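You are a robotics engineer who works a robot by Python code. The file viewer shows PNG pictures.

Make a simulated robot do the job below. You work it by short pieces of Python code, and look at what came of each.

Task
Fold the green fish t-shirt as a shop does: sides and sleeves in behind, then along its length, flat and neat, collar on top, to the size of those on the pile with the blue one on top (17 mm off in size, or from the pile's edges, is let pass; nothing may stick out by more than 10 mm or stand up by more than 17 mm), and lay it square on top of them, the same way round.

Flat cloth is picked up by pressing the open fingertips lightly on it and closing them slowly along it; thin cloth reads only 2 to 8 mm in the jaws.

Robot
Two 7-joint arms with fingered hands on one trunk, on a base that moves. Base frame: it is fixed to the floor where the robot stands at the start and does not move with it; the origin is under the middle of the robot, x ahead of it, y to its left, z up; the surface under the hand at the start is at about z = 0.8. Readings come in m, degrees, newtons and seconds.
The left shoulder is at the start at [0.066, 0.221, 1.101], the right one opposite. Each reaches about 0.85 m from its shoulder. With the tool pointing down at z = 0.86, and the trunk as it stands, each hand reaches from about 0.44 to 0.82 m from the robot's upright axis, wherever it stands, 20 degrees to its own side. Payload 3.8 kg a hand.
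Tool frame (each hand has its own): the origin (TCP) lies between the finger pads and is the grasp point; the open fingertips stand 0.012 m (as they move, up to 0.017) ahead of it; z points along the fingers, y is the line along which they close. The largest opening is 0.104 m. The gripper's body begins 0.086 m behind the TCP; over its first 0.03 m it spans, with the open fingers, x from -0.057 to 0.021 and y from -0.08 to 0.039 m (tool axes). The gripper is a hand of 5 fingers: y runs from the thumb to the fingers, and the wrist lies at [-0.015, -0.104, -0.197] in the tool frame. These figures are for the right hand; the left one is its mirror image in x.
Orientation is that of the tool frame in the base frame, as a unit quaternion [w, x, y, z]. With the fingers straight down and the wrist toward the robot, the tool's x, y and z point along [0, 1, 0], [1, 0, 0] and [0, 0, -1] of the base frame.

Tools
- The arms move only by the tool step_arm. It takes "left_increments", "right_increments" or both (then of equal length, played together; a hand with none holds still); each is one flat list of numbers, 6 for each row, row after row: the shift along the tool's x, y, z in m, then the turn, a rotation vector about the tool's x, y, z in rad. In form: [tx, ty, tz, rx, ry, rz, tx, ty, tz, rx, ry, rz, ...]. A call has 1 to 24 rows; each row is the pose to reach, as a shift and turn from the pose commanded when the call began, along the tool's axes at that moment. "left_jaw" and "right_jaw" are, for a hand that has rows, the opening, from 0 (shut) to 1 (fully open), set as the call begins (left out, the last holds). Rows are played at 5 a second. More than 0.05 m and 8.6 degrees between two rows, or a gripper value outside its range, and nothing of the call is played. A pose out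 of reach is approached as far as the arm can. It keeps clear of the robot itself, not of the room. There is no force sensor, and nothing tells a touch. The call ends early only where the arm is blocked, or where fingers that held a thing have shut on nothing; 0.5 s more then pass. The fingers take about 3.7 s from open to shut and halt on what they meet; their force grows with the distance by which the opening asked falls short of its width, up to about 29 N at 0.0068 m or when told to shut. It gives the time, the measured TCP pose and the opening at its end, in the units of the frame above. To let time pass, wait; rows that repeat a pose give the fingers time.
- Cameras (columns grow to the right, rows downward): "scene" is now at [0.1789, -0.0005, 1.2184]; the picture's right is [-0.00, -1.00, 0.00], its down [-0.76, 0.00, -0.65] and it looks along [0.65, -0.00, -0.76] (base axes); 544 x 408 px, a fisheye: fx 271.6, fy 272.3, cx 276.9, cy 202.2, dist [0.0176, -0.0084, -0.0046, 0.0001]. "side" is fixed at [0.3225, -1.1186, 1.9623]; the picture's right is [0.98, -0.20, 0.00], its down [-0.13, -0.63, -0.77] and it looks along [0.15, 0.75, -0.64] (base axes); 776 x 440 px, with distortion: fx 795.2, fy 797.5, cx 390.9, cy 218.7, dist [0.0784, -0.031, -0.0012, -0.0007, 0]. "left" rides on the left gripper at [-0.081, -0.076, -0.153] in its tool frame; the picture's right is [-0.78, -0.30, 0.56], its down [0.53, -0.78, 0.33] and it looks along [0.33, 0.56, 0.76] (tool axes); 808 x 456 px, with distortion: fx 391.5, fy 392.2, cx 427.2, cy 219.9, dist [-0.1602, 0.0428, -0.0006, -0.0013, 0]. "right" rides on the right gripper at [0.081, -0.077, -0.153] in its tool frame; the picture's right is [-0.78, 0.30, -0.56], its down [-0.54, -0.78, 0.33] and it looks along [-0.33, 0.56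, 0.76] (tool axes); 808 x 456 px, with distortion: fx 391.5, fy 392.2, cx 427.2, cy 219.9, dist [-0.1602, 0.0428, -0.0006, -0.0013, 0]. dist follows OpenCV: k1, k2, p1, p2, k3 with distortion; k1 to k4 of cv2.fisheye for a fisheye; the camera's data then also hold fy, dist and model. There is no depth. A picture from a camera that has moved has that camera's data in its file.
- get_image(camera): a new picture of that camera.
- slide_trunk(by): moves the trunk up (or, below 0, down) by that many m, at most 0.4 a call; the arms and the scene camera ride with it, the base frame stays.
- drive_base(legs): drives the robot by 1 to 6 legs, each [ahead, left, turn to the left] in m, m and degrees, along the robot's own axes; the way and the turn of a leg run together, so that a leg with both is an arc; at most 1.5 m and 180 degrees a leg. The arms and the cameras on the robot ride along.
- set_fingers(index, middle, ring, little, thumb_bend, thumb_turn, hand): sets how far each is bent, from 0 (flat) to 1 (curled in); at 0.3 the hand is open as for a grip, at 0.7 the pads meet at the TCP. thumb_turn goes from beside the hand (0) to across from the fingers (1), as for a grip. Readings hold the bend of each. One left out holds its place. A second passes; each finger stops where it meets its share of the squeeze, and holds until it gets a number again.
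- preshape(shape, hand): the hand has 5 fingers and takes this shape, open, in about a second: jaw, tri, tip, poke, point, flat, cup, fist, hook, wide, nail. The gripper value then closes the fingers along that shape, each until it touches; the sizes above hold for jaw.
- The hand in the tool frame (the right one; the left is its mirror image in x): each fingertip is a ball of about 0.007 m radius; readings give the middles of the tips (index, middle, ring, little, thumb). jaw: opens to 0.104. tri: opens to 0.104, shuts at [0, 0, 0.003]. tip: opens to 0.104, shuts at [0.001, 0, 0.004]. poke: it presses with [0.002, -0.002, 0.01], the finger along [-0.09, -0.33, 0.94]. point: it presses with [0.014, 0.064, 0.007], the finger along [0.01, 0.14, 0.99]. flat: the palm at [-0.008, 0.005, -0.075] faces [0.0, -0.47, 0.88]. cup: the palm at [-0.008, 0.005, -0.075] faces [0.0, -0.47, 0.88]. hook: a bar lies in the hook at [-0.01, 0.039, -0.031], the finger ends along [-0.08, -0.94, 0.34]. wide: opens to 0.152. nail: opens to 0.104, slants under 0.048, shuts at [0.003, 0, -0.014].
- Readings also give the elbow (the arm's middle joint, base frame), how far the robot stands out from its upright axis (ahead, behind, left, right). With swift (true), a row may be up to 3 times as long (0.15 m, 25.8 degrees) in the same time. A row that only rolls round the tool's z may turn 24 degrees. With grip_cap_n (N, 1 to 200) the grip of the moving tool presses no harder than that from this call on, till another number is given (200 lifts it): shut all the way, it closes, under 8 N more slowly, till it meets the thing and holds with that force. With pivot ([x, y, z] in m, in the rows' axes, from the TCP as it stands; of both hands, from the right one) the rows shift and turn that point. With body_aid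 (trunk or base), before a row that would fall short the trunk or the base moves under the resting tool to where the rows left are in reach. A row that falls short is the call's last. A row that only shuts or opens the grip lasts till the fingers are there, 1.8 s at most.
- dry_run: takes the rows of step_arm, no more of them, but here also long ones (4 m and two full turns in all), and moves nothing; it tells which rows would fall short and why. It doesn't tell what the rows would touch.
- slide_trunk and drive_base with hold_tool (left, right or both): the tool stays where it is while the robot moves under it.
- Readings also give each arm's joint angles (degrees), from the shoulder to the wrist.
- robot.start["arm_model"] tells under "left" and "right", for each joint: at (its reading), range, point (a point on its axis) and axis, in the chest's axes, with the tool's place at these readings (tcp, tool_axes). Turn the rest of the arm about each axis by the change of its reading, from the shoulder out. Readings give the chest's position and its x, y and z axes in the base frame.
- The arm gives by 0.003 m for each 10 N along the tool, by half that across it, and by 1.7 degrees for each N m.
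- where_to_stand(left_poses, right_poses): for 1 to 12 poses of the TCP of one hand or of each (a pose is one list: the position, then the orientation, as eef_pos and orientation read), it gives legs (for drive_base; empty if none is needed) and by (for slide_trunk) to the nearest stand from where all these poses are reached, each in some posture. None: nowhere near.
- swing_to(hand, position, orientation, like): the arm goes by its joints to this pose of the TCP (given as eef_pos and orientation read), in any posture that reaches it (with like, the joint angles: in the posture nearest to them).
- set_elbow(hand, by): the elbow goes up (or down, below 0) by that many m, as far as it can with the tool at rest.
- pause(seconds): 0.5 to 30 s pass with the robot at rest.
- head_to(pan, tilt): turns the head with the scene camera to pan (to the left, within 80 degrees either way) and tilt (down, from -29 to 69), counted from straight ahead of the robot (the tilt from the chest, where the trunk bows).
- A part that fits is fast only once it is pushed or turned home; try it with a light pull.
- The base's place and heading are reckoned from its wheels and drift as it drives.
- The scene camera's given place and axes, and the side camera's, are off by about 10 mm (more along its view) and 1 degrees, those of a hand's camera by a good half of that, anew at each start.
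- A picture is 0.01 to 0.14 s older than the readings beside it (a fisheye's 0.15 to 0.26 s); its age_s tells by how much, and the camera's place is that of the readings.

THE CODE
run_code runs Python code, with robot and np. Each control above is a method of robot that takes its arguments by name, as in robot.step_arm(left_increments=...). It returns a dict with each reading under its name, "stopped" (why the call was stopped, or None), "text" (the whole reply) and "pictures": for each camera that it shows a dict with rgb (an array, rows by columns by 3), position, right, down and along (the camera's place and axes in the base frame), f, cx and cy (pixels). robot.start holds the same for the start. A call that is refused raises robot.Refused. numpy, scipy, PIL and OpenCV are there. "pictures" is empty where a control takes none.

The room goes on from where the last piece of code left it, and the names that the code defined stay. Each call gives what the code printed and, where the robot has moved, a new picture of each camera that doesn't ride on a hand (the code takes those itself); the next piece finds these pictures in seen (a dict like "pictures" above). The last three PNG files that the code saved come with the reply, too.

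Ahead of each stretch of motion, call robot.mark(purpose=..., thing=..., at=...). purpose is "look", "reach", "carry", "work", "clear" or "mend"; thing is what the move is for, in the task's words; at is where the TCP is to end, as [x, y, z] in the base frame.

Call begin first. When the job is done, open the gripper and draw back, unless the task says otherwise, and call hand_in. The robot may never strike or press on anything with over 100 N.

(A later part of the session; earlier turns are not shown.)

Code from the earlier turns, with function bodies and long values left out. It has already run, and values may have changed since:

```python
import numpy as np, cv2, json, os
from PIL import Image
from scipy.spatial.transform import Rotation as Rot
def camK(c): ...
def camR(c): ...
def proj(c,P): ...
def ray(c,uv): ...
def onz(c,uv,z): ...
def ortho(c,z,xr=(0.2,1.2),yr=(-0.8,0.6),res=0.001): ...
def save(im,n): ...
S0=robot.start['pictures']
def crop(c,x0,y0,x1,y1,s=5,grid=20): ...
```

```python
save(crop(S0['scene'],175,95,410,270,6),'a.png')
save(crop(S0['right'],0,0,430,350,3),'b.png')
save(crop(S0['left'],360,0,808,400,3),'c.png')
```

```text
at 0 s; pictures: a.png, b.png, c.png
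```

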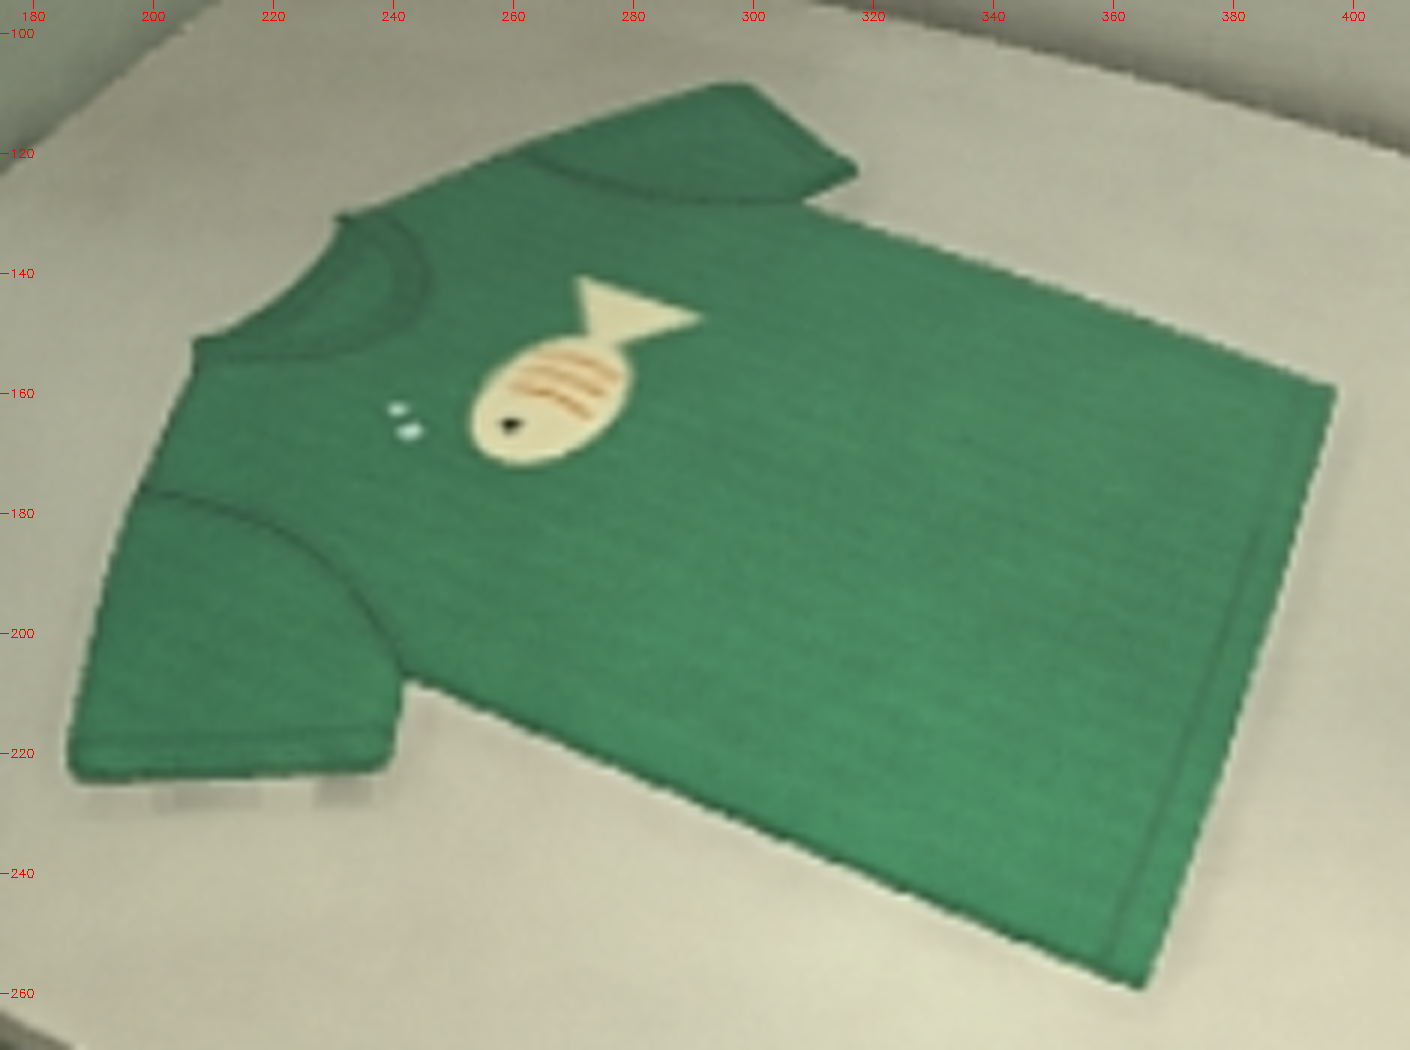

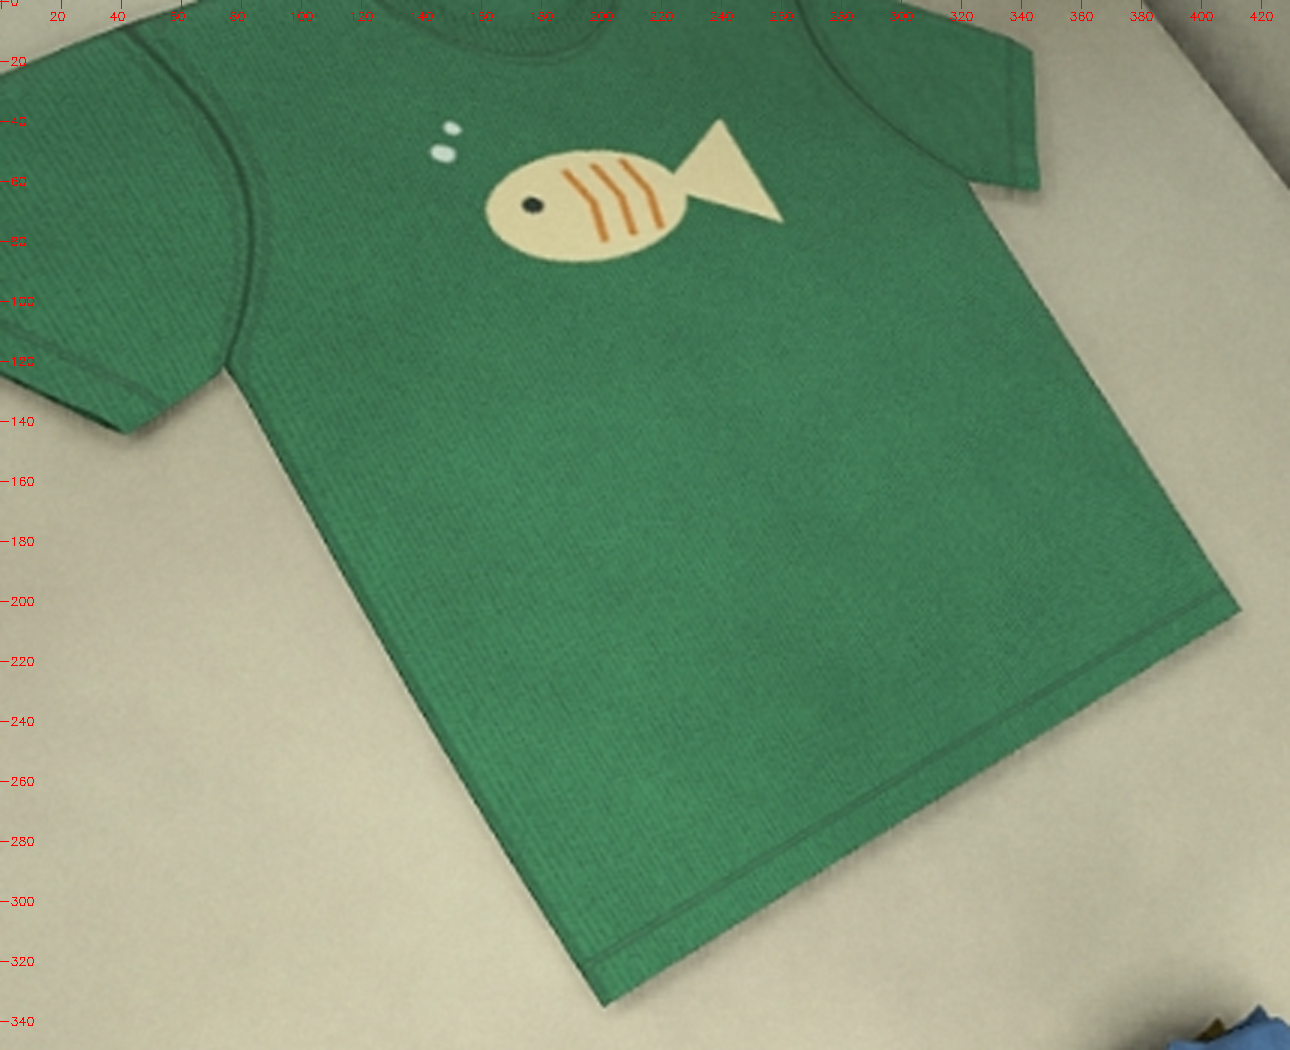

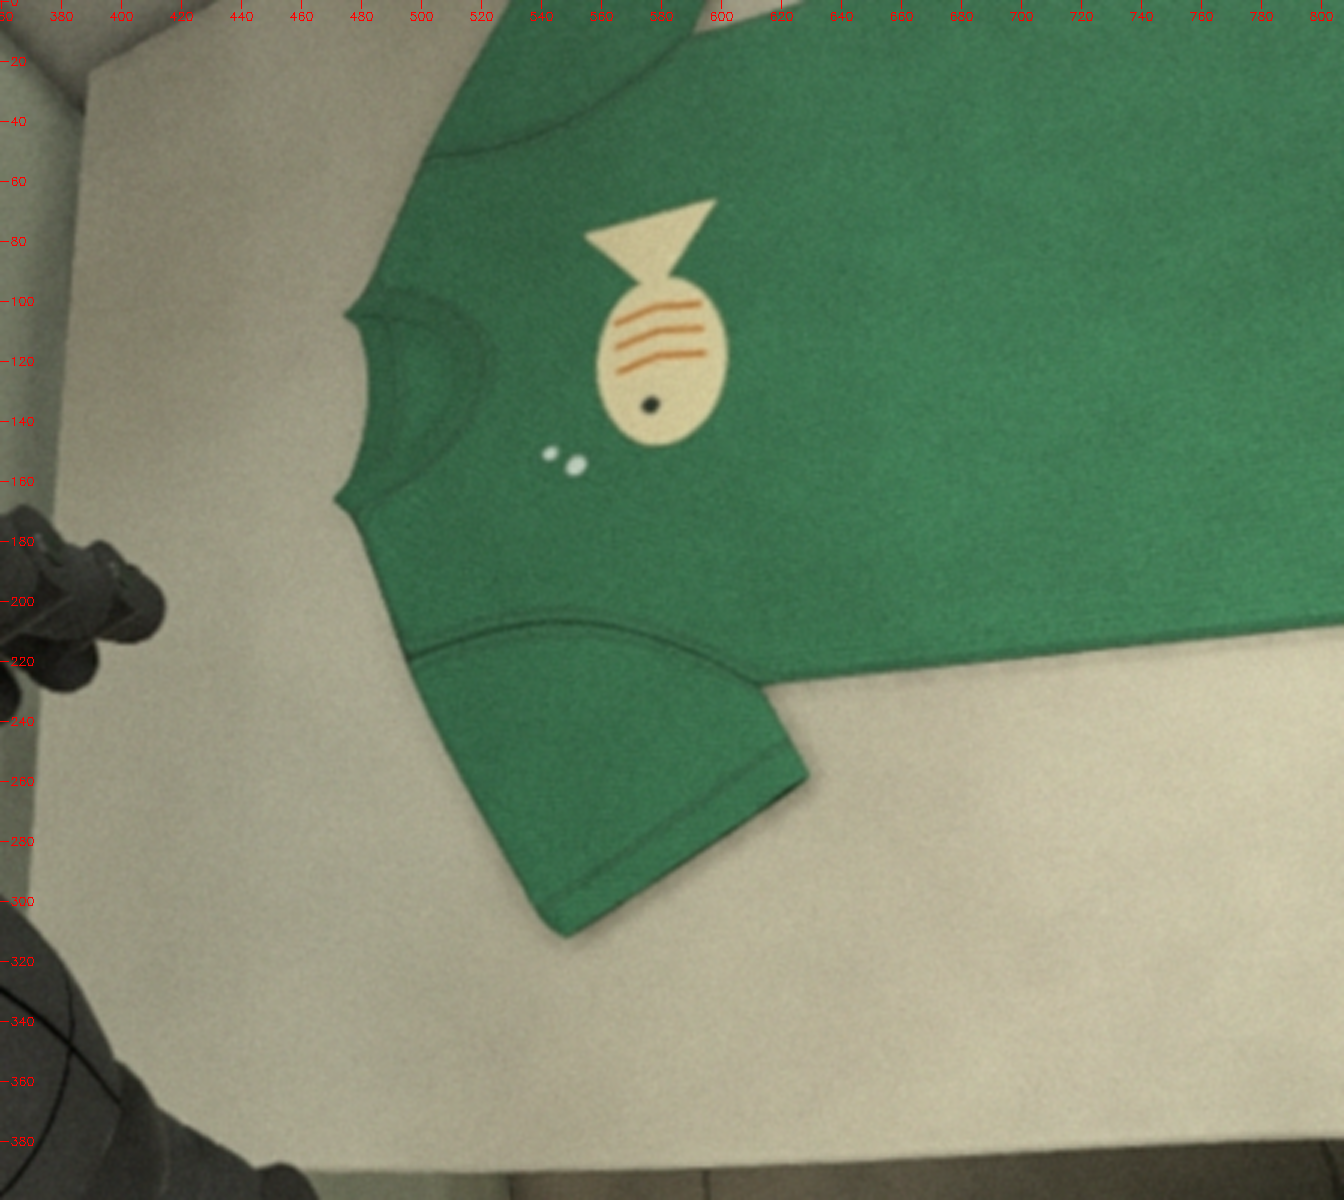

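```python
from scipy.optimize import least_squares
def cp(x0,y0,s): return lambda X,Y:(x0+(X+0.5)/s-0.5,y0+(Y+0.5)/s-0.5)
sc=cp(175,95,6); ri=cp(0,0,3); le=cp(360,0,3); si=cp(420,210,6); sb=cp(0,0,2.5)
obs={
 'eye':{'scene':sc(511,425),'right':ri(532,205),'left':le(650,405),'side':si(152,379)},
 'b1':{'scene':sc(409,431),'right':ri(443,153),'left':le(576,465),'side':si(113,304)},
 'b2':{'scene':sc(398,409),'right':ri(452,128),'left':le(550,453),'side':si(144,288)},
 't1':{'scene':sc(577,275),'right':ri(720,117),'left':le(583,235),'side':si(450,385)},
 't2':{'scene':sc(707,317),'right':ri(784,222),'left':le(718,198),'side':si(415,510)},
 'hemN':{'scene':sc(1143,991),'right':ri(605,1006),'side':sb(853,919)},
 'hemF':{'scene':sc(1339,387),'right':ri(1242,609),'side':si(599,1201)},
 'pitN':{'scene':sc(405,679),'right':ri(227,367),'left':le(762,685)},
 'pitF':{'scene':sc(802,203),'right':ri(968,180),'left':le(693,36),'side':si(732,575)},
 'slN2':{'scene':sc(389,770),'right':ri(126,434),'left':le(810,776)},
 'slN1':{'scene':sc(76,783),'left':le(567,938)},
 'slF2':{'scene':sc(861,171),'right':ri(1040,190),'side':si(839,626)},
 'slF1':{'scene':sc(745,82),'right':ri(1032,49),'side':si(1039,477)},
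 'colN':{'scene':sc(193,339),'left':le(333,499),'side':si(209,100)},
 'colF':{'scene':sc(335,215),'left':le(342,314),'side':si(495,154)},
 'shN':{'scene':sc(139,489),'right':ri(122,28),'left':le(409,659)},
 'shF':{'scene':sc(514,150),'left':le(426,156),'side':si(718,276)},
 'TcF':{'scene':sb(570,205),'left':le(90,73),'side':sb(1611,497)},
 'TcN':{'scene':sb(215,531),'side':sb(860,418)},
}
def quatR(q): return Rot.from_quat([q[1],q[2],q[3],q[0]]).as_matrix()
def tips(r,h):
    R=quatR(r[h+'_orientation']); return np.array(r[h+'_eef_pos'])+np.array(r[h+'_fingertips'])@R.T
def corr(c,d):
    # d: shift(3) and turn(3) in the camera's own axes
    R=camR(c); c2=dict(c); c2['position']=np.asarray(c['position'])+d[:3]@R
    R2=Rot.from_rotvec(d[3:6]).as_matrix().T@R
    c2['right'],c2['down'],c2['along']=R2; return c2
cams=['scene','side','left','right']
names=list(obs)
def res(p):
    D={k:p[6*i:6*i+6] for i,k in enumerate(cams)}; z=p[24]; out=[]
    C={k:corr(S0[k],D[k]) for k in cams}
    for j,n in enumerate(names):
        P=np.array([p[25+2*j],p[26+2*j],z-(0.004 if n.startswith('Tc') else 0)])
        for k,uv in obs[n].items(): out+=list((proj(C[k],P)-uv)/(0.4 if n in('eye','b1','b2') else 0.8))
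    for k in cams:
        s=1 if k in('scene','side') else 0.6
        out+=list(D[k][:3]/(np.array([0.006,0.006,0.012])*s))+list(D[k][3:]/(np.radians(0.6)*s))
    for k,P,uv,s in anchors: out+=list((proj(C[k],P)-uv)/s)
    return np.array(out)
anchors=[]
p0=np.r_[np.zeros(24),0.8,np.concatenate([onz(S0['scene'],obs[n]['scene'],0.8)[0,:2] for n in names])]
f=least_squares(res,p0); print(f.cost,f.x[24]); print(np.round(f.x[:24].reshape(4,6)*[1e3,1e3,1e3,57.3,57.3,57.3],2))
cov=np.linalg.inv(f.jac.T@f.jac); print('sz',np.sqrt(cov[24,24]))
for j,n in enumerate(names): print(n,np.round(f.x[25+2*j:27+2*j],4))
CD={k:f.x[6*i:6*i+6] for i,k in enumerate(cams)}
def showtips(pics,r,k,box,s):
    im=crop(pics[k],*box,s)
    for h in('left','right'):
        for P in tips(r,h):
            for c,col in((pics[k],(255,0,0)),(corr(pics[k],CD[k]),(0,255,255))):
                uv=proj(c,P); rad=0.007*c['f']/np.linalg.norm(P-c['position'])*s
                if uv[0]>-1e3: cv2.circle(im,(int((uv[0]-box[0]+.5)*s),int((uv[1]-box[1]+.5)*s)),int(rad),col,1)
    return im
save(np.hstack([showtips(S0,robot.start,'scene',(85,50,175,165),7),showtips(S0,robot.start,'scene',(430,50,520,165),7)]),'a.png')
save(showtips(S0,robot.start,'side',(270,100,420,310),5),'b.png')
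save(np.hstack([showtips(S0,robot.start,'left',(300,150,510,456),3),showtips(S0,robot.start,'right',(350,150,560,456),3)]),'c.png')
```

```text
15.535142202884154 0.7991240410925614
[[-1.07 -0.73 -7.09  0.81 -0.16 -0.59]
 [-5.13  1.8  -5.75 -0.23  0.05  0.41]
 [ 3.3   0.03  5.49 -0.07  0.69  0.33]
 [ 0.37 -3.8  -4.94  0.73  0.08 -0.4 ]]
sz 0.005905148655714856
eye [0.6657 0.0418]
b1 [0.6618 0.0818]
b2 [0.6748 0.0878]
t1 [0.7667 0.0172]
t2 [ 0.737  -0.0384]
hemN [ 0.4111 -0.1628]
hemF [ 0.706  -0.3203]
pitN [0.5342 0.0704]
pitF [ 0.8314 -0.0878]
slN2 [0.4952 0.0741]
slN1 [0.487 0.18 ]
slF2 [ 0.8583 -0.1194]
slF1 [ 0.9497 -0.0664]
colN [0.7243 0.1835]
colF [0.8203 0.1333]
shN [0.627  0.1868]
shF [0.8777 0.0511]
TcF [1.1845 0.194 ]
TcN [0.5164 0.4616]
at 0 s; pictures: a.png, b.png, c.png
```

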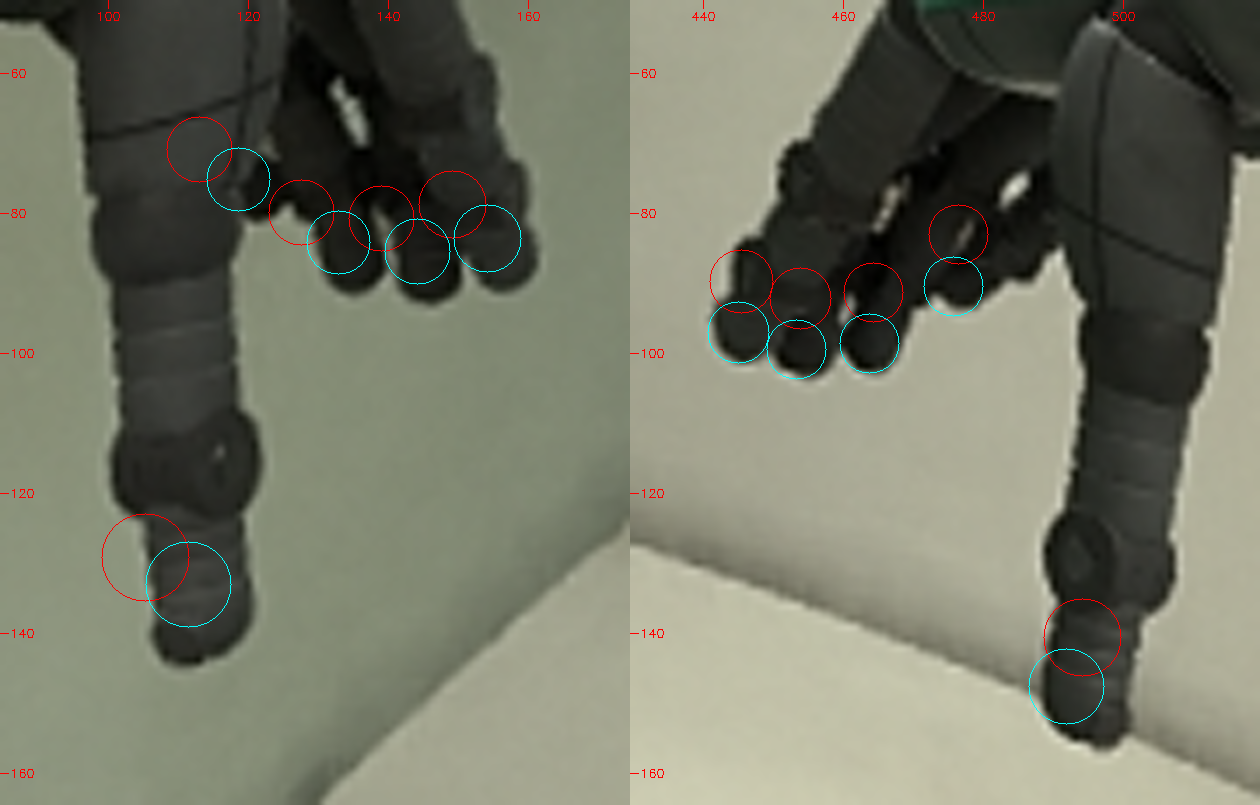

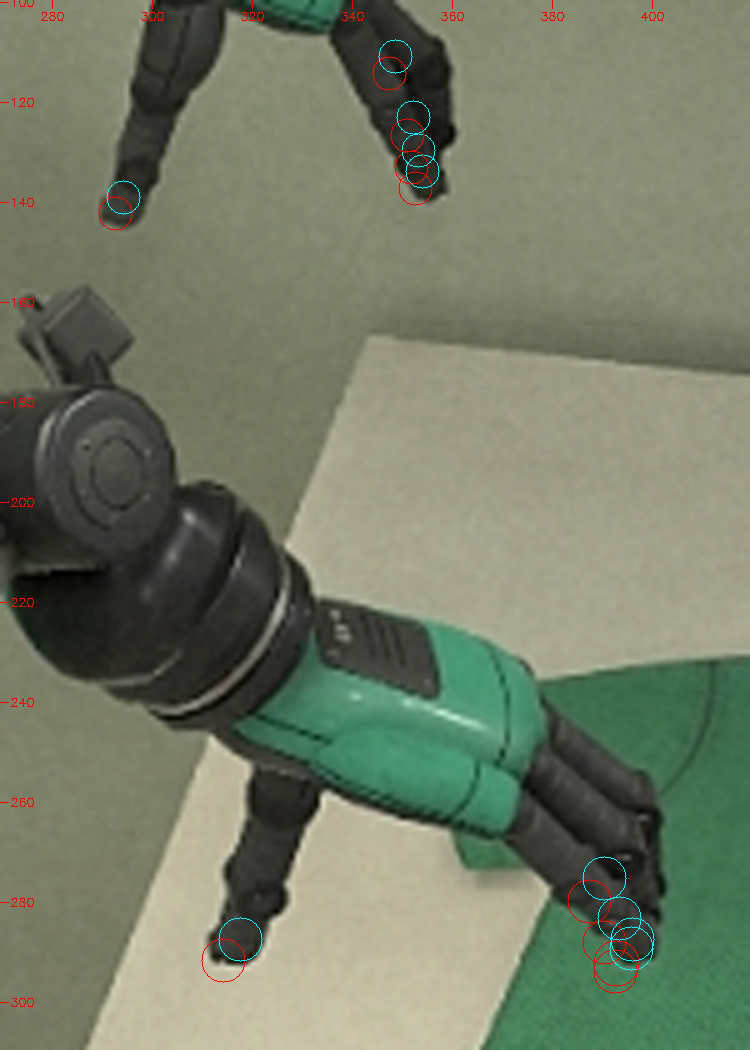

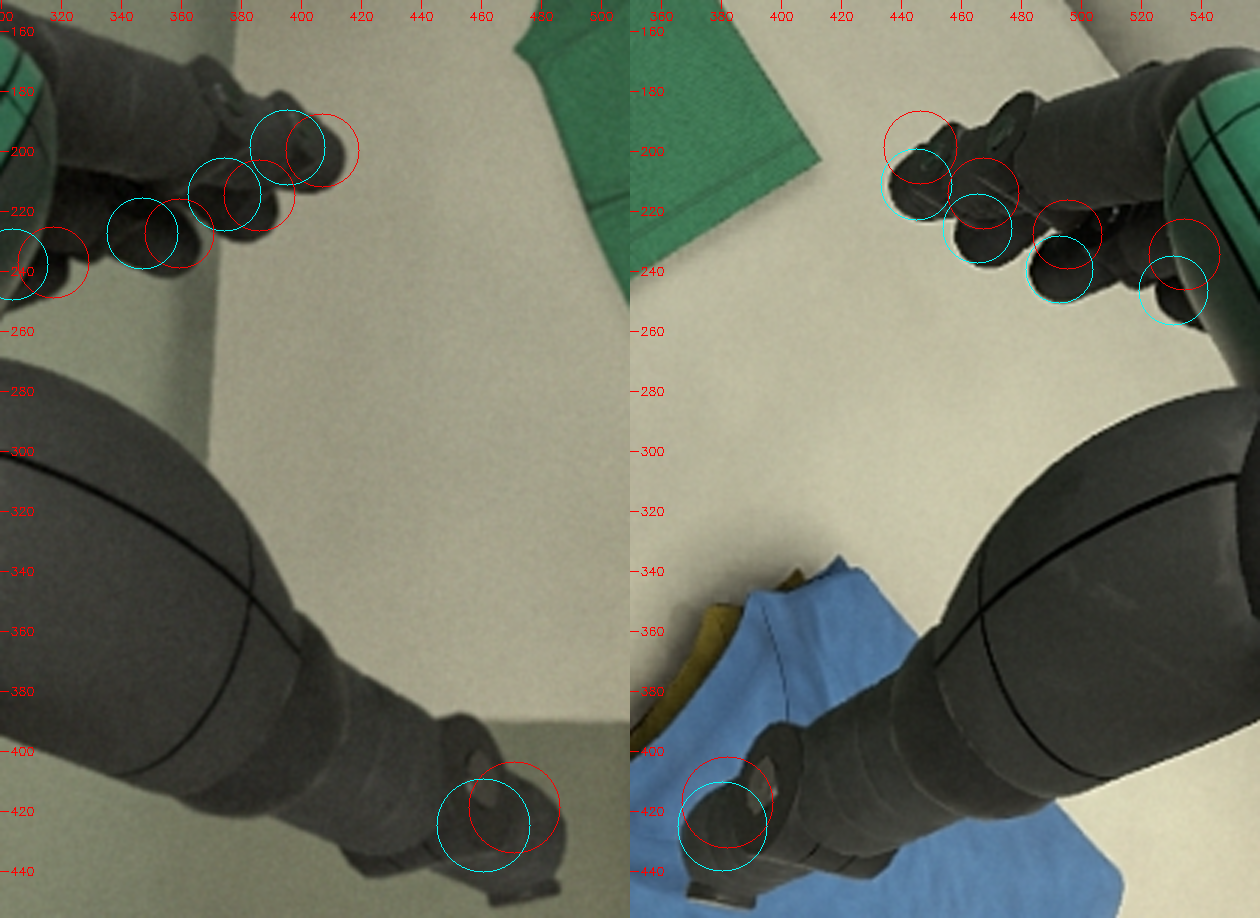

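```python
TL=tips(robot.start,'left'); TR=tips(robot.start,'right')
a1=cp(85,50,7); a2=cp(430,50,7); a3=cp(300,150,3); a4=cp(350,150,3); a5=cp(270,100,5)
anch=[('scene','left',TL[0],a1(503,259),1),('scene','left',TL[1],a1(430,270),1),('scene','left',TL[2],a1(353,263),1),
('scene','right',TR[0],a2(111,334),1),('scene','right',TR[1],a2(173,352),1),('scene','right',TR[2],a2(242,345),1),
('left','left',TL[0],a3(308,157),2),('left','left',TL[1],a3(242,206),2),('left','left',TL[2],a3(166,243),2),
('right','right',TR[0],a4(293,186),2),('right','right',TR[1],a4(359,232),2),('right','right',TR[2],a4(434,269),2),
('side','left',TL[4],a5(124,205),1.2),('side','right',TR[4],a5(236,942),1.2)]
pobs={'bcolF':{'scene':cp(425,190,8)(168,180),'right':cp(290,320,6)(598,162),'side':sb(1000,1065)},
      'bcolN':{'scene':cp(425,190,8)(170,503),'right':cp(290,320,6)(228,573),'side':sb(848,1043)},
      'bhemF':{'scene':cp(425,190,8)(212,102),'right':cp(290,320,6)(779,88)},
      'bFR':{'scene':cp(425,190,8)(755,278),'right':cp(290,320,6)(1342,722)}}
pn=list(pobs); N=25+2*len(names)
def res2(p):
    D={k:p[6*i:6*i+6] for i,k in enumerate(cams)}; z=p[24]; out=[]
    T={'left':p[N:N+3],'right':p[N+3:N+6]}
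    C={k:corr(S0[k],D[k]) for k in cams}
    for h in T: C[h]['position']=C[h]['position']+T[h]
    for j,n in enumerate(names):
        P=np.array([p[25+2*j],p[26+2*j],z-(0.004 if n.startswith('Tc') else 0)])
        for k,uv in obs[n].items(): out+=list((proj(C[k],P)-uv)/(0.4 if n in('eye','b1','b2') else 0.8))
    for j,n in enumerate(pn):
        for k,uv in pobs[n].items(): out+=list((proj(C[k],p[N+6+3*j:N+9+3*j])-uv)/(1.0 if j<3 else 3))
    for k in cams:
        s=1 if k in('scene','side') else 0.6
        out+=list(D[k][:3]/(np.array([0.006,0.006,0.012])*s))+list(D[k][3:]/(np.radians(0.6)*s))
    for k,h,P,uv,s in anch: out+=list((proj(C[k],P+T[h])-uv)/s)
    out+=list(p[N:N+6]/0.0022)
    return np.array(out)
p1=np.r_[f.x,np.zeros(6),np.concatenate([onz(S0['scene'],pobs[n]['scene'],0.85)[0] for n in pn])]
f2=least_squares(res2,p1); print(f2.cost,f2.x[24]); print(np.round(f2.x[:24].reshape(4,6)*[1e3,1e3,1e3,57.3,57.3,57.3],2),np.round(f2.x[N:N+6]*1e3,1))
cov=np.linalg.inv(f2.jac.T@f2.jac); print('sz',np.sqrt(cov[24,24]))
CD={k:f2.x[6*i:6*i+6] for i,k in enumerate(cams)}
PT={n:f2.x[25+2*j:27+2*j] for j,n in enumerate(names)}
for j,n in enumerate(pn): print(n,np.round(f2.x[N+6+3*j:N+9+3*j],4))
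d=PT['TcF']-PT['TcN']; print('table',np.degrees(np.arctan2(d[1],d[0])),np.linalg.norm(d))
d=PT['hemF']-PT['hemN']; a=np.arctan2(d[1],d[0]); print('shirt',np.degrees(a))
eu=np.array([np.cos(a),np.sin(a)]); ev=np.array([-eu[1],eu[0]]); o=(PT['hemF']+PT['hemN'])/2
for n in names: print(n,np.round(PT[n],4),np.round([(PT[n]-o)@eu,(PT[n]-o)@ev],4))
def cam(pics,k): return corr(pics[k],CD[k])
save(ortho(cam(S0,'scene'),0.85,(0.2,0.6),(-0.7,-0.2),0.0005),'a.png')
save(ortho(cam(S0,'right'),0.85,(0.2,0.6),(-0.7,-0.2),0.0005),'b.png')
save(ortho(cam(S0,'scene'),0.8,(-0.1,1.3),(-1.2,0.7),0.0015),'c.png')
```

```text
21.070849038911366 0.8018609727221258
[[-2.54 -2.75 -7.58  0.82 -0.2  -0.57]
 [-6.08  1.69 -1.47 -0.14  0.09  0.39]
 [ 0.35 -2.09  3.26 -0.18  0.52  0.41]
 [-0.86 -4.04 -5.14  0.8   0.07 -0.4 ]] [-0.2 -0.8 -2.1  0.9  0.5  1.8]
sz 0.0032712649833234624
bcolF [ 0.4838 -0.3413  0.8489]
bcolN [ 0.3901 -0.3035  0.8494]
bhemF [ 0.5134 -0.3731  0.8473]
bFR [ 0.4432 -0.5539  0.8525]
table -21.8266773904861 0.7181049307232046
shirt -28.077990099949826
eye [0.6659 0.0434] [-0.0388  0.2998]
b1 [0.6621 0.0833] [-0.061   0.3332]
b2 [0.675  0.0894] [-0.0524  0.3446]
t1 [0.7667 0.019 ] [0.0617 0.3256]
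t2 [ 0.737  -0.0365] [0.0616 0.2627]
hemN [ 0.412  -0.1609] [-0.1666 -0.    ]
hemF [ 0.7061 -0.3177] [ 0.1666 -0.    ]
pitN [0.5347 0.0719] [-0.1679  0.2631]
pitF [ 0.8311 -0.0857] [0.1677 0.2636]
slN2 [0.4958 0.0755] [-0.204  0.248]
slN1 [0.4877 0.1813] [-0.2609  0.3375]
slF2 [ 0.8581 -0.1172] [0.2064 0.2484]
slF1 [ 0.9493 -0.0643] [0.262  0.3381]
colN [0.7245 0.185 ] [-0.0537  0.4523]
colF [0.8203 0.1349] [0.0544 0.4532]
shN [0.6273 0.1881] [-0.1409  0.4093]
shF [0.8774 0.0529] [0.1433 0.4077]
TcF [1.1838 0.1958] [0.3465 0.678 ]
TcN [0.5172 0.4628] [-0.3673  0.5998]
at 0 s; pictures: a.png, b.png, c.png
```

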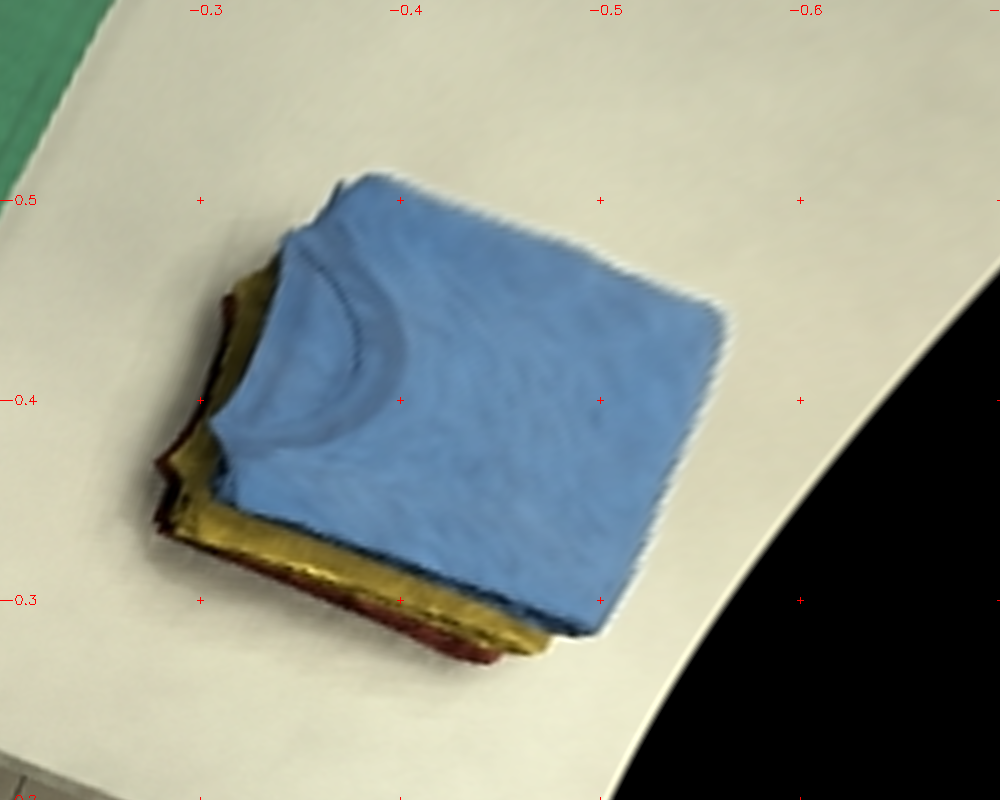

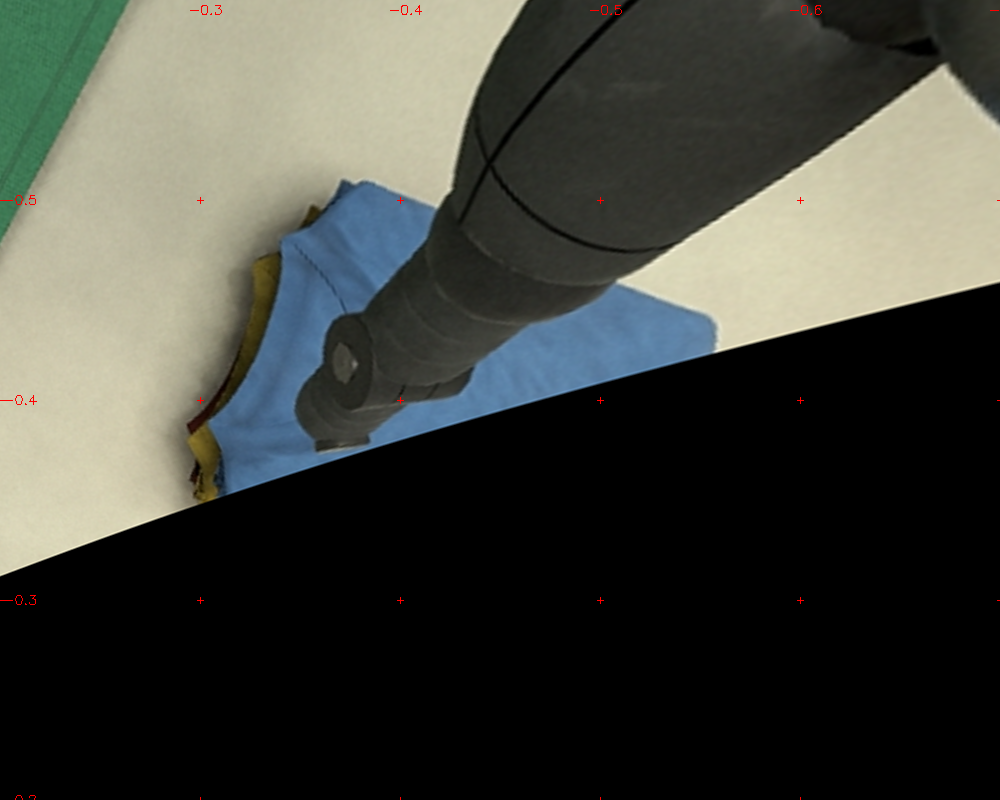

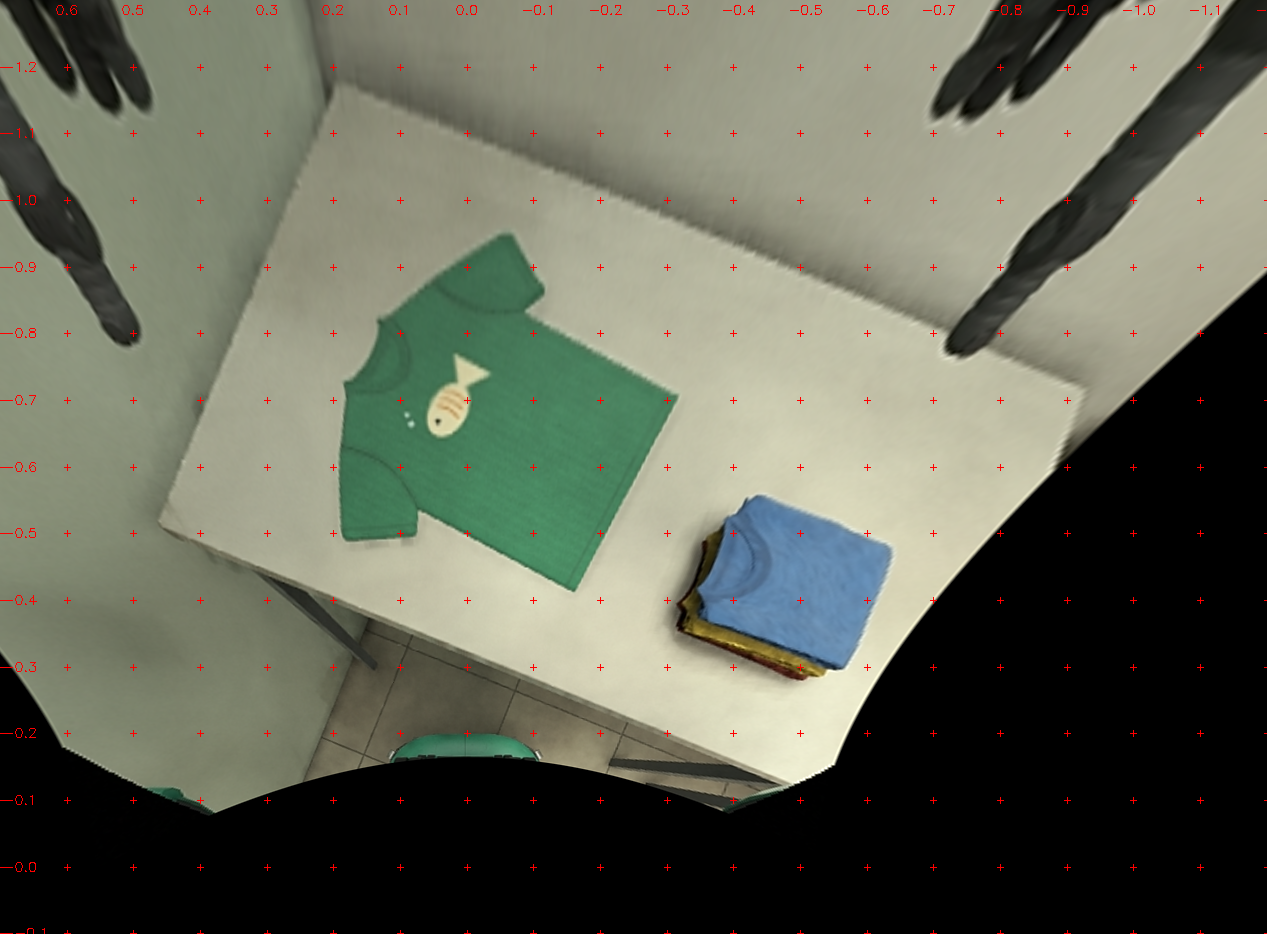

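```python
import time
AM=robot.start['arm_model']
def rotv(a,t):
    K=np.array([[0,-a[2],a[1]],[a[2],0,-a[0]],[-a[1],a[0],0]]); return np.eye(3)+np.sin(t)*K+(1-np.cos(t))*K@K
class Arm:
    def __init__(s,h):
        m=AM[h]; s.h=h; s.q0=np.radians(m['at']); s.rng=np.radians(m['range']); s.P=np.array(m['point']); s.A=np.array(m['axis']); s.A/=np.linalg.norm(s.A,axis=1,keepdims=True)
        s.t=np.array(m['tcp']); T=np.array(m['tool_axes']).T; u,_,v=np.linalg.svd(T); s.T=u@v
    def fk(s,q):
        R=np.eye(3); t=np.zeros(3); Ps=[];As=[]
        for i in range(7):
            Ps.append(R@s.P[i]+t); As.append(R@s.A[i])
            Ri=rotv(s.A[i],q[i]-s.q0[i]); t=R@(s.P[i]-Ri@s.P[i])+t; R=R@Ri
        return R@s.t+t,R@s.T,np.array(Ps),np.array(As)
    def ik(s,p,R,q,it=60):
        q=q.copy(); mid=s.rng.mean(1); sp=s.rng[:,1]-s.rng[:,0]
        for k in range(it):
            pp,RR,Ps,As=s.fk(q); e=np.r_[p-pp,0.3*Rot.from_matrix(R@RR.T).as_rotvec()]
            if np.linalg.norm(e)<2e-4: break
            J=np.vstack([np.cross(As,pp-Ps).T,0.3*As.T])
            x=(q-mid)/sp*2; w=1/(1+8*np.abs(x)**6)
            Jw=J*w; dq=w*(J.T@np.linalg.solve(Jw@J.T+1e-4*np.eye(6),e))
            dq*=min(1,0.3/max(np.abs(dq).max(),1e-9)); q=np.clip(q+dq,s.rng[:,0]+0.02,s.rng[:,1]-0.02)
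        return q,np.linalg.norm(e)
ARM={h:Arm(h) for h in('left','right')}
def chest(r): return np.array(r['chest position']),np.array(r['chest axes']).T
cp0,cR0=chest(robot.start)
for h in ARM:
    p,R,Ps,As=ARM[h].fk(ARM[h].q0); print(cR0@p+cp0,np.round(cR0@R,3)); print(np.round(Ps@cR0.T+cp0,3)); print('tool frame', np.round((Ps[4:]-p)@R,3),np.round(As[4:]@R,3))
def Rz(a): return rotv(np.array([0,0,1.]),np.radians(a))
R0=np.array([[0,1,0],[1,0,0],[0,0,-1.]])
def ori(yaw,tilt=0,roll=0):
    # yaw: heading of the tool's y; tilt>0: fingers point toward +y (wrist goes low)
    return Rz(yaw)@rotv(np.array([0,1.,0]),-np.radians(tilt))@rotv(np.array([1.,0,0]),np.radians(roll))@R0
print(np.round(ori(0,30),2))
# yaw range per position for the right hand (left is the mirror)
A=ARM['right']
for tilt in (0,35,-35):
  print('tilt',tilt)
  for x in (0.45,0.55,0.65,0.75):
    row=[]
    for y in (0.2,0.05,-0.1,-0.25,-0.4):
        p=cR0.T@(np.array([x,y,0.81])-cp0); q=A.q0.copy()
        for t in np.linspace(0,1,6)[1:]:
            q,e=A.ik(A.t+(p-A.t)*t,cR0.T@ori(20*t,tilt*t),q)
        if e>2e-3: row.append('    none   '); continue
        lim=[]
        for sg in(-1,1):
            qq=q.copy(); last=20
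            for yw in range(20,20+sg*200,sg*10):
                qq,e=A.ik(p,cR0.T@ori(yw,tilt),qq)
                if e>2e-3: break
                last=yw
            lim.append(last)
        row.append(f'{lim[0]:5d}{lim[1]:5d} ')
    print(x,'|'.join(row))
```

```text
[0.44471034 0.1718     1.09283712] [[-0.004  1.     0.003]
 [ 1.     0.004  0.002]
 [ 0.002  0.003 -1.   ]]
[[0.065 0.152 1.101]
 [0.065 0.221 1.101]
 [0.108 0.297 1.111]
 [0.226 0.462 1.15 ]
 [0.279 0.382 1.203]
 [0.34  0.186 1.29 ]
 [0.373 0.186 1.246]]
tool frame [[ 0.211 -0.165 -0.11 ]
 [ 0.015 -0.104 -0.197]
 [ 0.015 -0.071 -0.153]] [[ 0.88  -0.271  0.391]
 [-0.457 -0.711  0.535]
 [-0.    -0.602 -0.799]]
[ 0.43553532 -0.2399      1.09129056] [[ 0.006  1.    -0.007]
 [ 1.    -0.006  0.004]
 [ 0.004 -0.007 -1.   ]]
[[ 0.065 -0.152  1.101]
 [ 0.065 -0.221  1.101]
 [ 0.066 -0.3    1.14 ]
 [ 0.092 -0.475  1.245]
 [ 0.179 -0.416  1.272]
 [ 0.332 -0.255  1.289]
 [ 0.365 -0.255  1.245]]
tool frame [[-0.177 -0.256 -0.18 ]
 [-0.015 -0.104 -0.197]
 [-0.015 -0.071 -0.153]] [[ 0.728  0.681 -0.079]
 [-0.63   0.62  -0.467]
 [-0.     0.602  0.799]]
[[ 0.    0.87  0.5 ]
 [ 1.    0.    0.  ]
 [ 0.    0.5  -0.87]]
tilt 0
0.45     none   |    none   |  -20   50 | -100  210 | -140  190 
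0.55     none   |    none   |  -10   90 |  -80  120 | -130   90 
0.65     none   |    none   |    none   |  -40   60 |  -70   30 
0.75     none   |    none   |    none   |    none   |    none   
tilt 35
0.45     none   |    none   |   10   50 | -100  110 | -150  100 
0.55     none   |    none   |   10   40 |  -30   30 | -120   70 
0.65     none   |    none   |    none   |  -20   20 |  -90   50 
0.75     none   |    none   |    none   |    none   |    none   
tilt -35
0.45     none   |    none   | -100   20 | -130  210 | -160  190 
0.55     none   |    none   |    none   | -130  210 | -160  190 
0.65     none   |    none   |    none   |    none   |    none   
0.75     none   |    none   |    none   |    none   |    none
at 0 s; pictures: none, as the robot has not moved
```

```python
rng=np.random.default_rng(0)
def sols(h,p,R,cpos=cp0,cR=cR0,n=12):
    A=ARM[h]; pc=cR.T@(np.array(p)-cpos); Rc=cR.T@R; out=[]
    w=pc+Rc@np.array([0.015 if h=='left' else -0.015,-0.104,-0.197])
    if np.linalg.norm(w-A.P[1])>0.62: return out
    for i in range(n):
        q=A.rng[:,0]+(A.rng[:,1]-A.rng[:,0])*rng.uniform(0.15,0.85,7)
        q,e=A.ik(pc,Rc,q,40)
        if e<1e-3: out.append(q)
    return out
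t=time.time()
yaws=list(range(-120,121,30)); print(yaws)
for x in (0.4,0.5,0.6):
    for y in (0.15,0.0,-0.15,-0.3):
        s=''
        for yw in yaws:
            S=sols('right',[x,y,0.81],ori(yw),n=8); s+=f'{len(S):3d}'
        print(x,y,s)
print(time.time()-t)
A=ARM['right']; print([np.linalg.norm(A.P[3]-A.P[1]),np.linalg.norm(A.P[5]-A.P[3])])
```

```text
[-120, -90, -60, -30, 0, 30, 60, 90, 120]
0.4 0.15   0  0  2  0  6  4  6  2  4
0.4 0.0   3  1  1  7  7  4  6  2  2
0.4 -0.15   3  2  6  7  0  7  3  5  5
0.4 -0.3   0  5  5  7  7  6  6  7  7
0.5 0.15   0  0  0  4  3  3  5  3  2
0.5 0.0   1  1  2  5  6  6  6  6  3
0.5 -0.15   3  2  4  6  6  7  7  5  4
0.5 -0.3   2  4  7  5  8  5  7  8  5
0.6 0.15   0  0  0  0  4  4  6  4  0
0.6 0.0   0  0  4  5  4  3  5  4  0
0.6 -0.15   1  6  6  4  8  4  6  4  4
0.6 -0.3   6  5  6  6  5  6  6  6  0
4.864737510681152
[np.float64(0.293503475277551), np.float64(0.329278013235017)]
at 0 s; pictures: none, as the robot has not moved
```

```python
TH=-21.83
def uv_(P):
    P=np.asarray(P,float); c,s=np.cos(np.radians(TH)),np.sin(np.radians(TH))
    return np.stack([c*P[...,0]+s*P[...,1],-s*P[...,0]+c*P[...,1]]+([P[...,2]] if P.shape[-1]==3 else []),-1)
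def xy_(u,v,z):
    c,s=np.cos(np.radians(TH)),np.sin(np.radians(TH)); return np.array([c*u-s*v,s*u+c*v,z])
print('wall',uv_(onz(cam(S0,'side'),[sb(520,862),sb(670,882)],0)),uv_(onz(cam(S0,'scene'),[sb(300,1015),sb(487,700)],0)))
print('table',uv_(PT['TcN']),uv_(PT['TcF']),uv_(onz(cam(S0,'scene'),[sb(1335,425),sb(1300,925)],0.798)))
CMD={h:(np.array(robot.start[h+'_eef_pos']),quatR(robot.start[h+'_orientation'])) for h in('left','right')}
LAST=robot.start
def sync(r,hs=('left','right')):
    for h in hs: CMD[h]=(np.array(r[h+'_eef_pos']),quatR(r[h+'_orientation']))
def incs(h,poses):
    p0,Ra=CMD[h]; out=[]
    for p,R in poses: out+=list(Ra.T@(np.asarray(p)-p0))+list(Rot.from_matrix(Ra.T@R).as_rotvec())
    return [float(x) for x in out]
def brief(r):
    print('t',r['time_s'],'stopped',r['stopped'])
    for h in('left','right'):
        p=np.array(r[h+'_eef_pos']); R=quatR(r[h+'_orientation'])
        print(h,'uvz',np.round(uv_(p),4),'err',np.round((p-CMD[h][0])*1e3,1),np.round(np.degrees(Rot.from_matrix(R@CMD[h][1].T).as_rotvec()),1),'open',r[h+'_opening'],'elbow',np.round(uv_(r[h+'_elbow']),3),'q',r[h+'_joint angles'])
def move(L=None,Rr=None,lj=None,rj=None,quiet=False,**kw):
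    global LAST
    a=dict(kw)
    if L is not None: a['left_increments']=incs('left',L)
    if Rr is not None: a['right_increments']=incs('right',Rr)
    if lj is not None: a['left_jaw']=lj
    if rj is not None: a['right_jaw']=rj
    r=robot.step_arm(**a); LAST=r
    if L is not None: CMD['left']=(np.array(L[-1][0]),L[-1][1])
    if Rr is not None: CMD['right']=(np.array(Rr[-1][0]),Rr[-1][1])
    if not quiet: brief(r)
    if r['stopped']: print(r['text'])
    return r
def dry(L=None,Rr=None):
    a={}
    if L is not None: a['left_increments']=incs('left',L)
    if Rr is not None: a['right_increments']=incs('right',Rr)
    r=robot.dry_run(**a); print(r['text']); return r
def ease(n):
    t=np.arange(1,n+1)/n; return 0.5-0.5*np.cos(np.pi*t)
def slerp(Ra,Rb,t): return Ra@Rot.from_rotvec(Rot.from_matrix(Ra.T@Rb).as_rotvec()*t).as_matrix()
def line(a,b,n,ts=None): return [(a[0]+(np.asarray(b[0])-a[0])*t,slerp(a[1],b[1],t)) for t in (ease(n) if ts is None else ts)]
def shirt0(u,v,z): return np.r_[o+u*eu+v*ev,z]
SY=np.degrees(np.arctan2(eu[1],eu[0]))
gL=shirt0(-0.093,0.405,0.845); gR=shirt0(-0.093,0.019,0.845)
print(gL,gR,SY)
pL=line(CMD['left'],(gL,ori(SY)),12); pR=line(CMD['right'],(gR,ori(SY)),12)
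r=dry(pL,pR); print(r.keys())
```

```text
wall [[-1.84434706e-01  6.62475008e-01  2.22044605e-16]
 [ 1.54745370e-02  6.62856174e-01  0.00000000e+00]] [[-0.2144899   0.66223567  0.        ]
 [ 0.52879139  0.65690559  0.        ]]
table [0.308037   0.62192038] [1.02614193 0.62196203] [[ 1.01733741 -0.60224939  0.798     ]
 [ 0.29779303 -0.37497373  0.798     ]]
[0.66759207 0.16181299 0.845     ] [ 0.4859123  -0.17875779  0.845     ] -28.077990099949826
every row is in reach
left fingertips at the last pose, as now bent (base frame): [[0.715, 0.13, 0.842], [0.724, 0.144, 0.841], [0.733, 0.159, 0.845], [0.738, 0.173, 0.864], [0.615, 0.19, 0.843]]
right fingertips at the last pose, as now bent (base frame): [[0.54, -0.201, 0.842], [0.533, -0.216, 0.841], [0.525, -0.231, 0.845], [0.516, -0.243, 0.864], [0.434, -0.151, 0.843]]
dict_keys(['stopped', 'text', 'every row is in reach', 'left fingertips at the last pose, as now bent (base frame)', 'right fingertips at the last pose, as now bent (base frame)', 'pictures'])
at 0 s; pictures: scene, side
```

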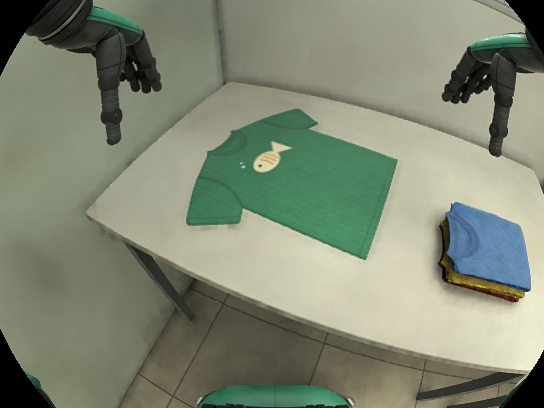

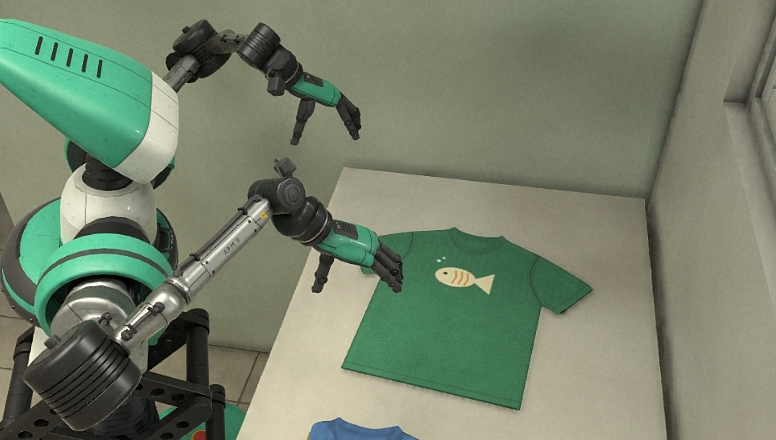

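```python
robot.mark(purpose='reach',thing='green fish t-shirt, near fold line at shoulder and hem',at=[float(x) for x in shirt0(-0.093,0.019,0.808)])
r=move(pL,pR,0.45,0.45)
print(r['text'])
def pics(*ks):
    out={}
    for k in ks:
        g=robot.get_image(camera=k); out[k]=g['pictures'][k]
    return out
P1=pics('left','right','scene','side'); R1=r
save(cv2.resize(P1['left']['rgb'],None,fx=1.7,fy=1.7,interpolation=cv2.INTER_CUBIC),'a.png')
save(cv2.resize(P1['right']['rgb'],None,fx=1.7,fy=1.7,interpolation=cv2.INTER_CUBIC),'b.png')
```

```text
t 3.7 stopped None
left uvz [0.5586 0.3992 0.8458] err [-0.6  1.   0.8] [ 0.2 -0.   0.2] open 0.0459 elbow [0.131 0.476 1.053] q [88.4, 41.6, -80.2, 78.3, 74.1, -52.6, 10.2]
right uvz [0.5173 0.0146 0.8451] err [-0.3 -0.   0.1] [-0.1 -0.2  0.2] open 0.0465 elbow [ 0.4   -0.272  1.212] q [-44.9, 138.2, 43.2, 126.3, 59.3, -70.4, 117.3]
time_s: 3.7
left_eef_pos: [0.667, 0.1628, 0.8458]
left_orientation: [-0.001, 0.857, 0.516, 0.001]
left_opening: 0.0459
left_shape: jaw
left_bend: [0.52, 0.52, 0.52, 0.52, 0.53, 1.0]
left_fingertips: [[-0.006, 0.0297, 0.0034], [0.0105, 0.0295, 0.0042], [0.0266, 0.0303, -0.0005], [0.0427, 0.0326, -0.0118], [0.0, -0.0309, 0.0033]]
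left_joint angles: [88.4, 41.6, -80.2, 78.3, 74.1, -52.6, 10.2]
left_elbow: [0.2991, 0.3932, 1.053]
right_eef_pos: [0.4856, -0.1788, 0.8451]
right_orientation: [0.002, 0.857, 0.516, 0.001]
right_opening: 0.0465
right_shape: jaw
right_bend: [0.52, 0.52, 0.52, 0.52, 0.52, 1.0]
right_fingertips: [[0.0059, 0.031, 0.0045], [-0.0104, 0.0298, 0.0037], [-0.0265, 0.0311, 0.0004], [-0.0419, 0.0331, -0.0123], [0.0001, -0.0305, 0.0037]]
right_joint angles: [-44.9, 138.2, 43.2, 126.3, 59.3, -70.4, 117.3]
right_elbow: [0.27, -0.401, 1.212]
left joints allow a turn about the tool's z of: [60.0, -120.0]
right joints allow a turn about the tool's z of: [50.0, -60.0]
trunk travel left (down, up): [-0.183, 0.273]
robot x, y, heading: [-0.0006, 0.0021, -0.0]
stands out: [0.74, 0.32, 0.46, 0.47]
chest position: [0.0266, -0.0001, 1.1083]
chest axes: [[0.9809, 0.0, -0.1946], [0.0, 1.0, 0.0], [0.1946, 0.0, 0.9809]]
head pan, tilt: [-0.3, 38.2]
at 4 s; pictures: scene, side, a.png, b.png
```

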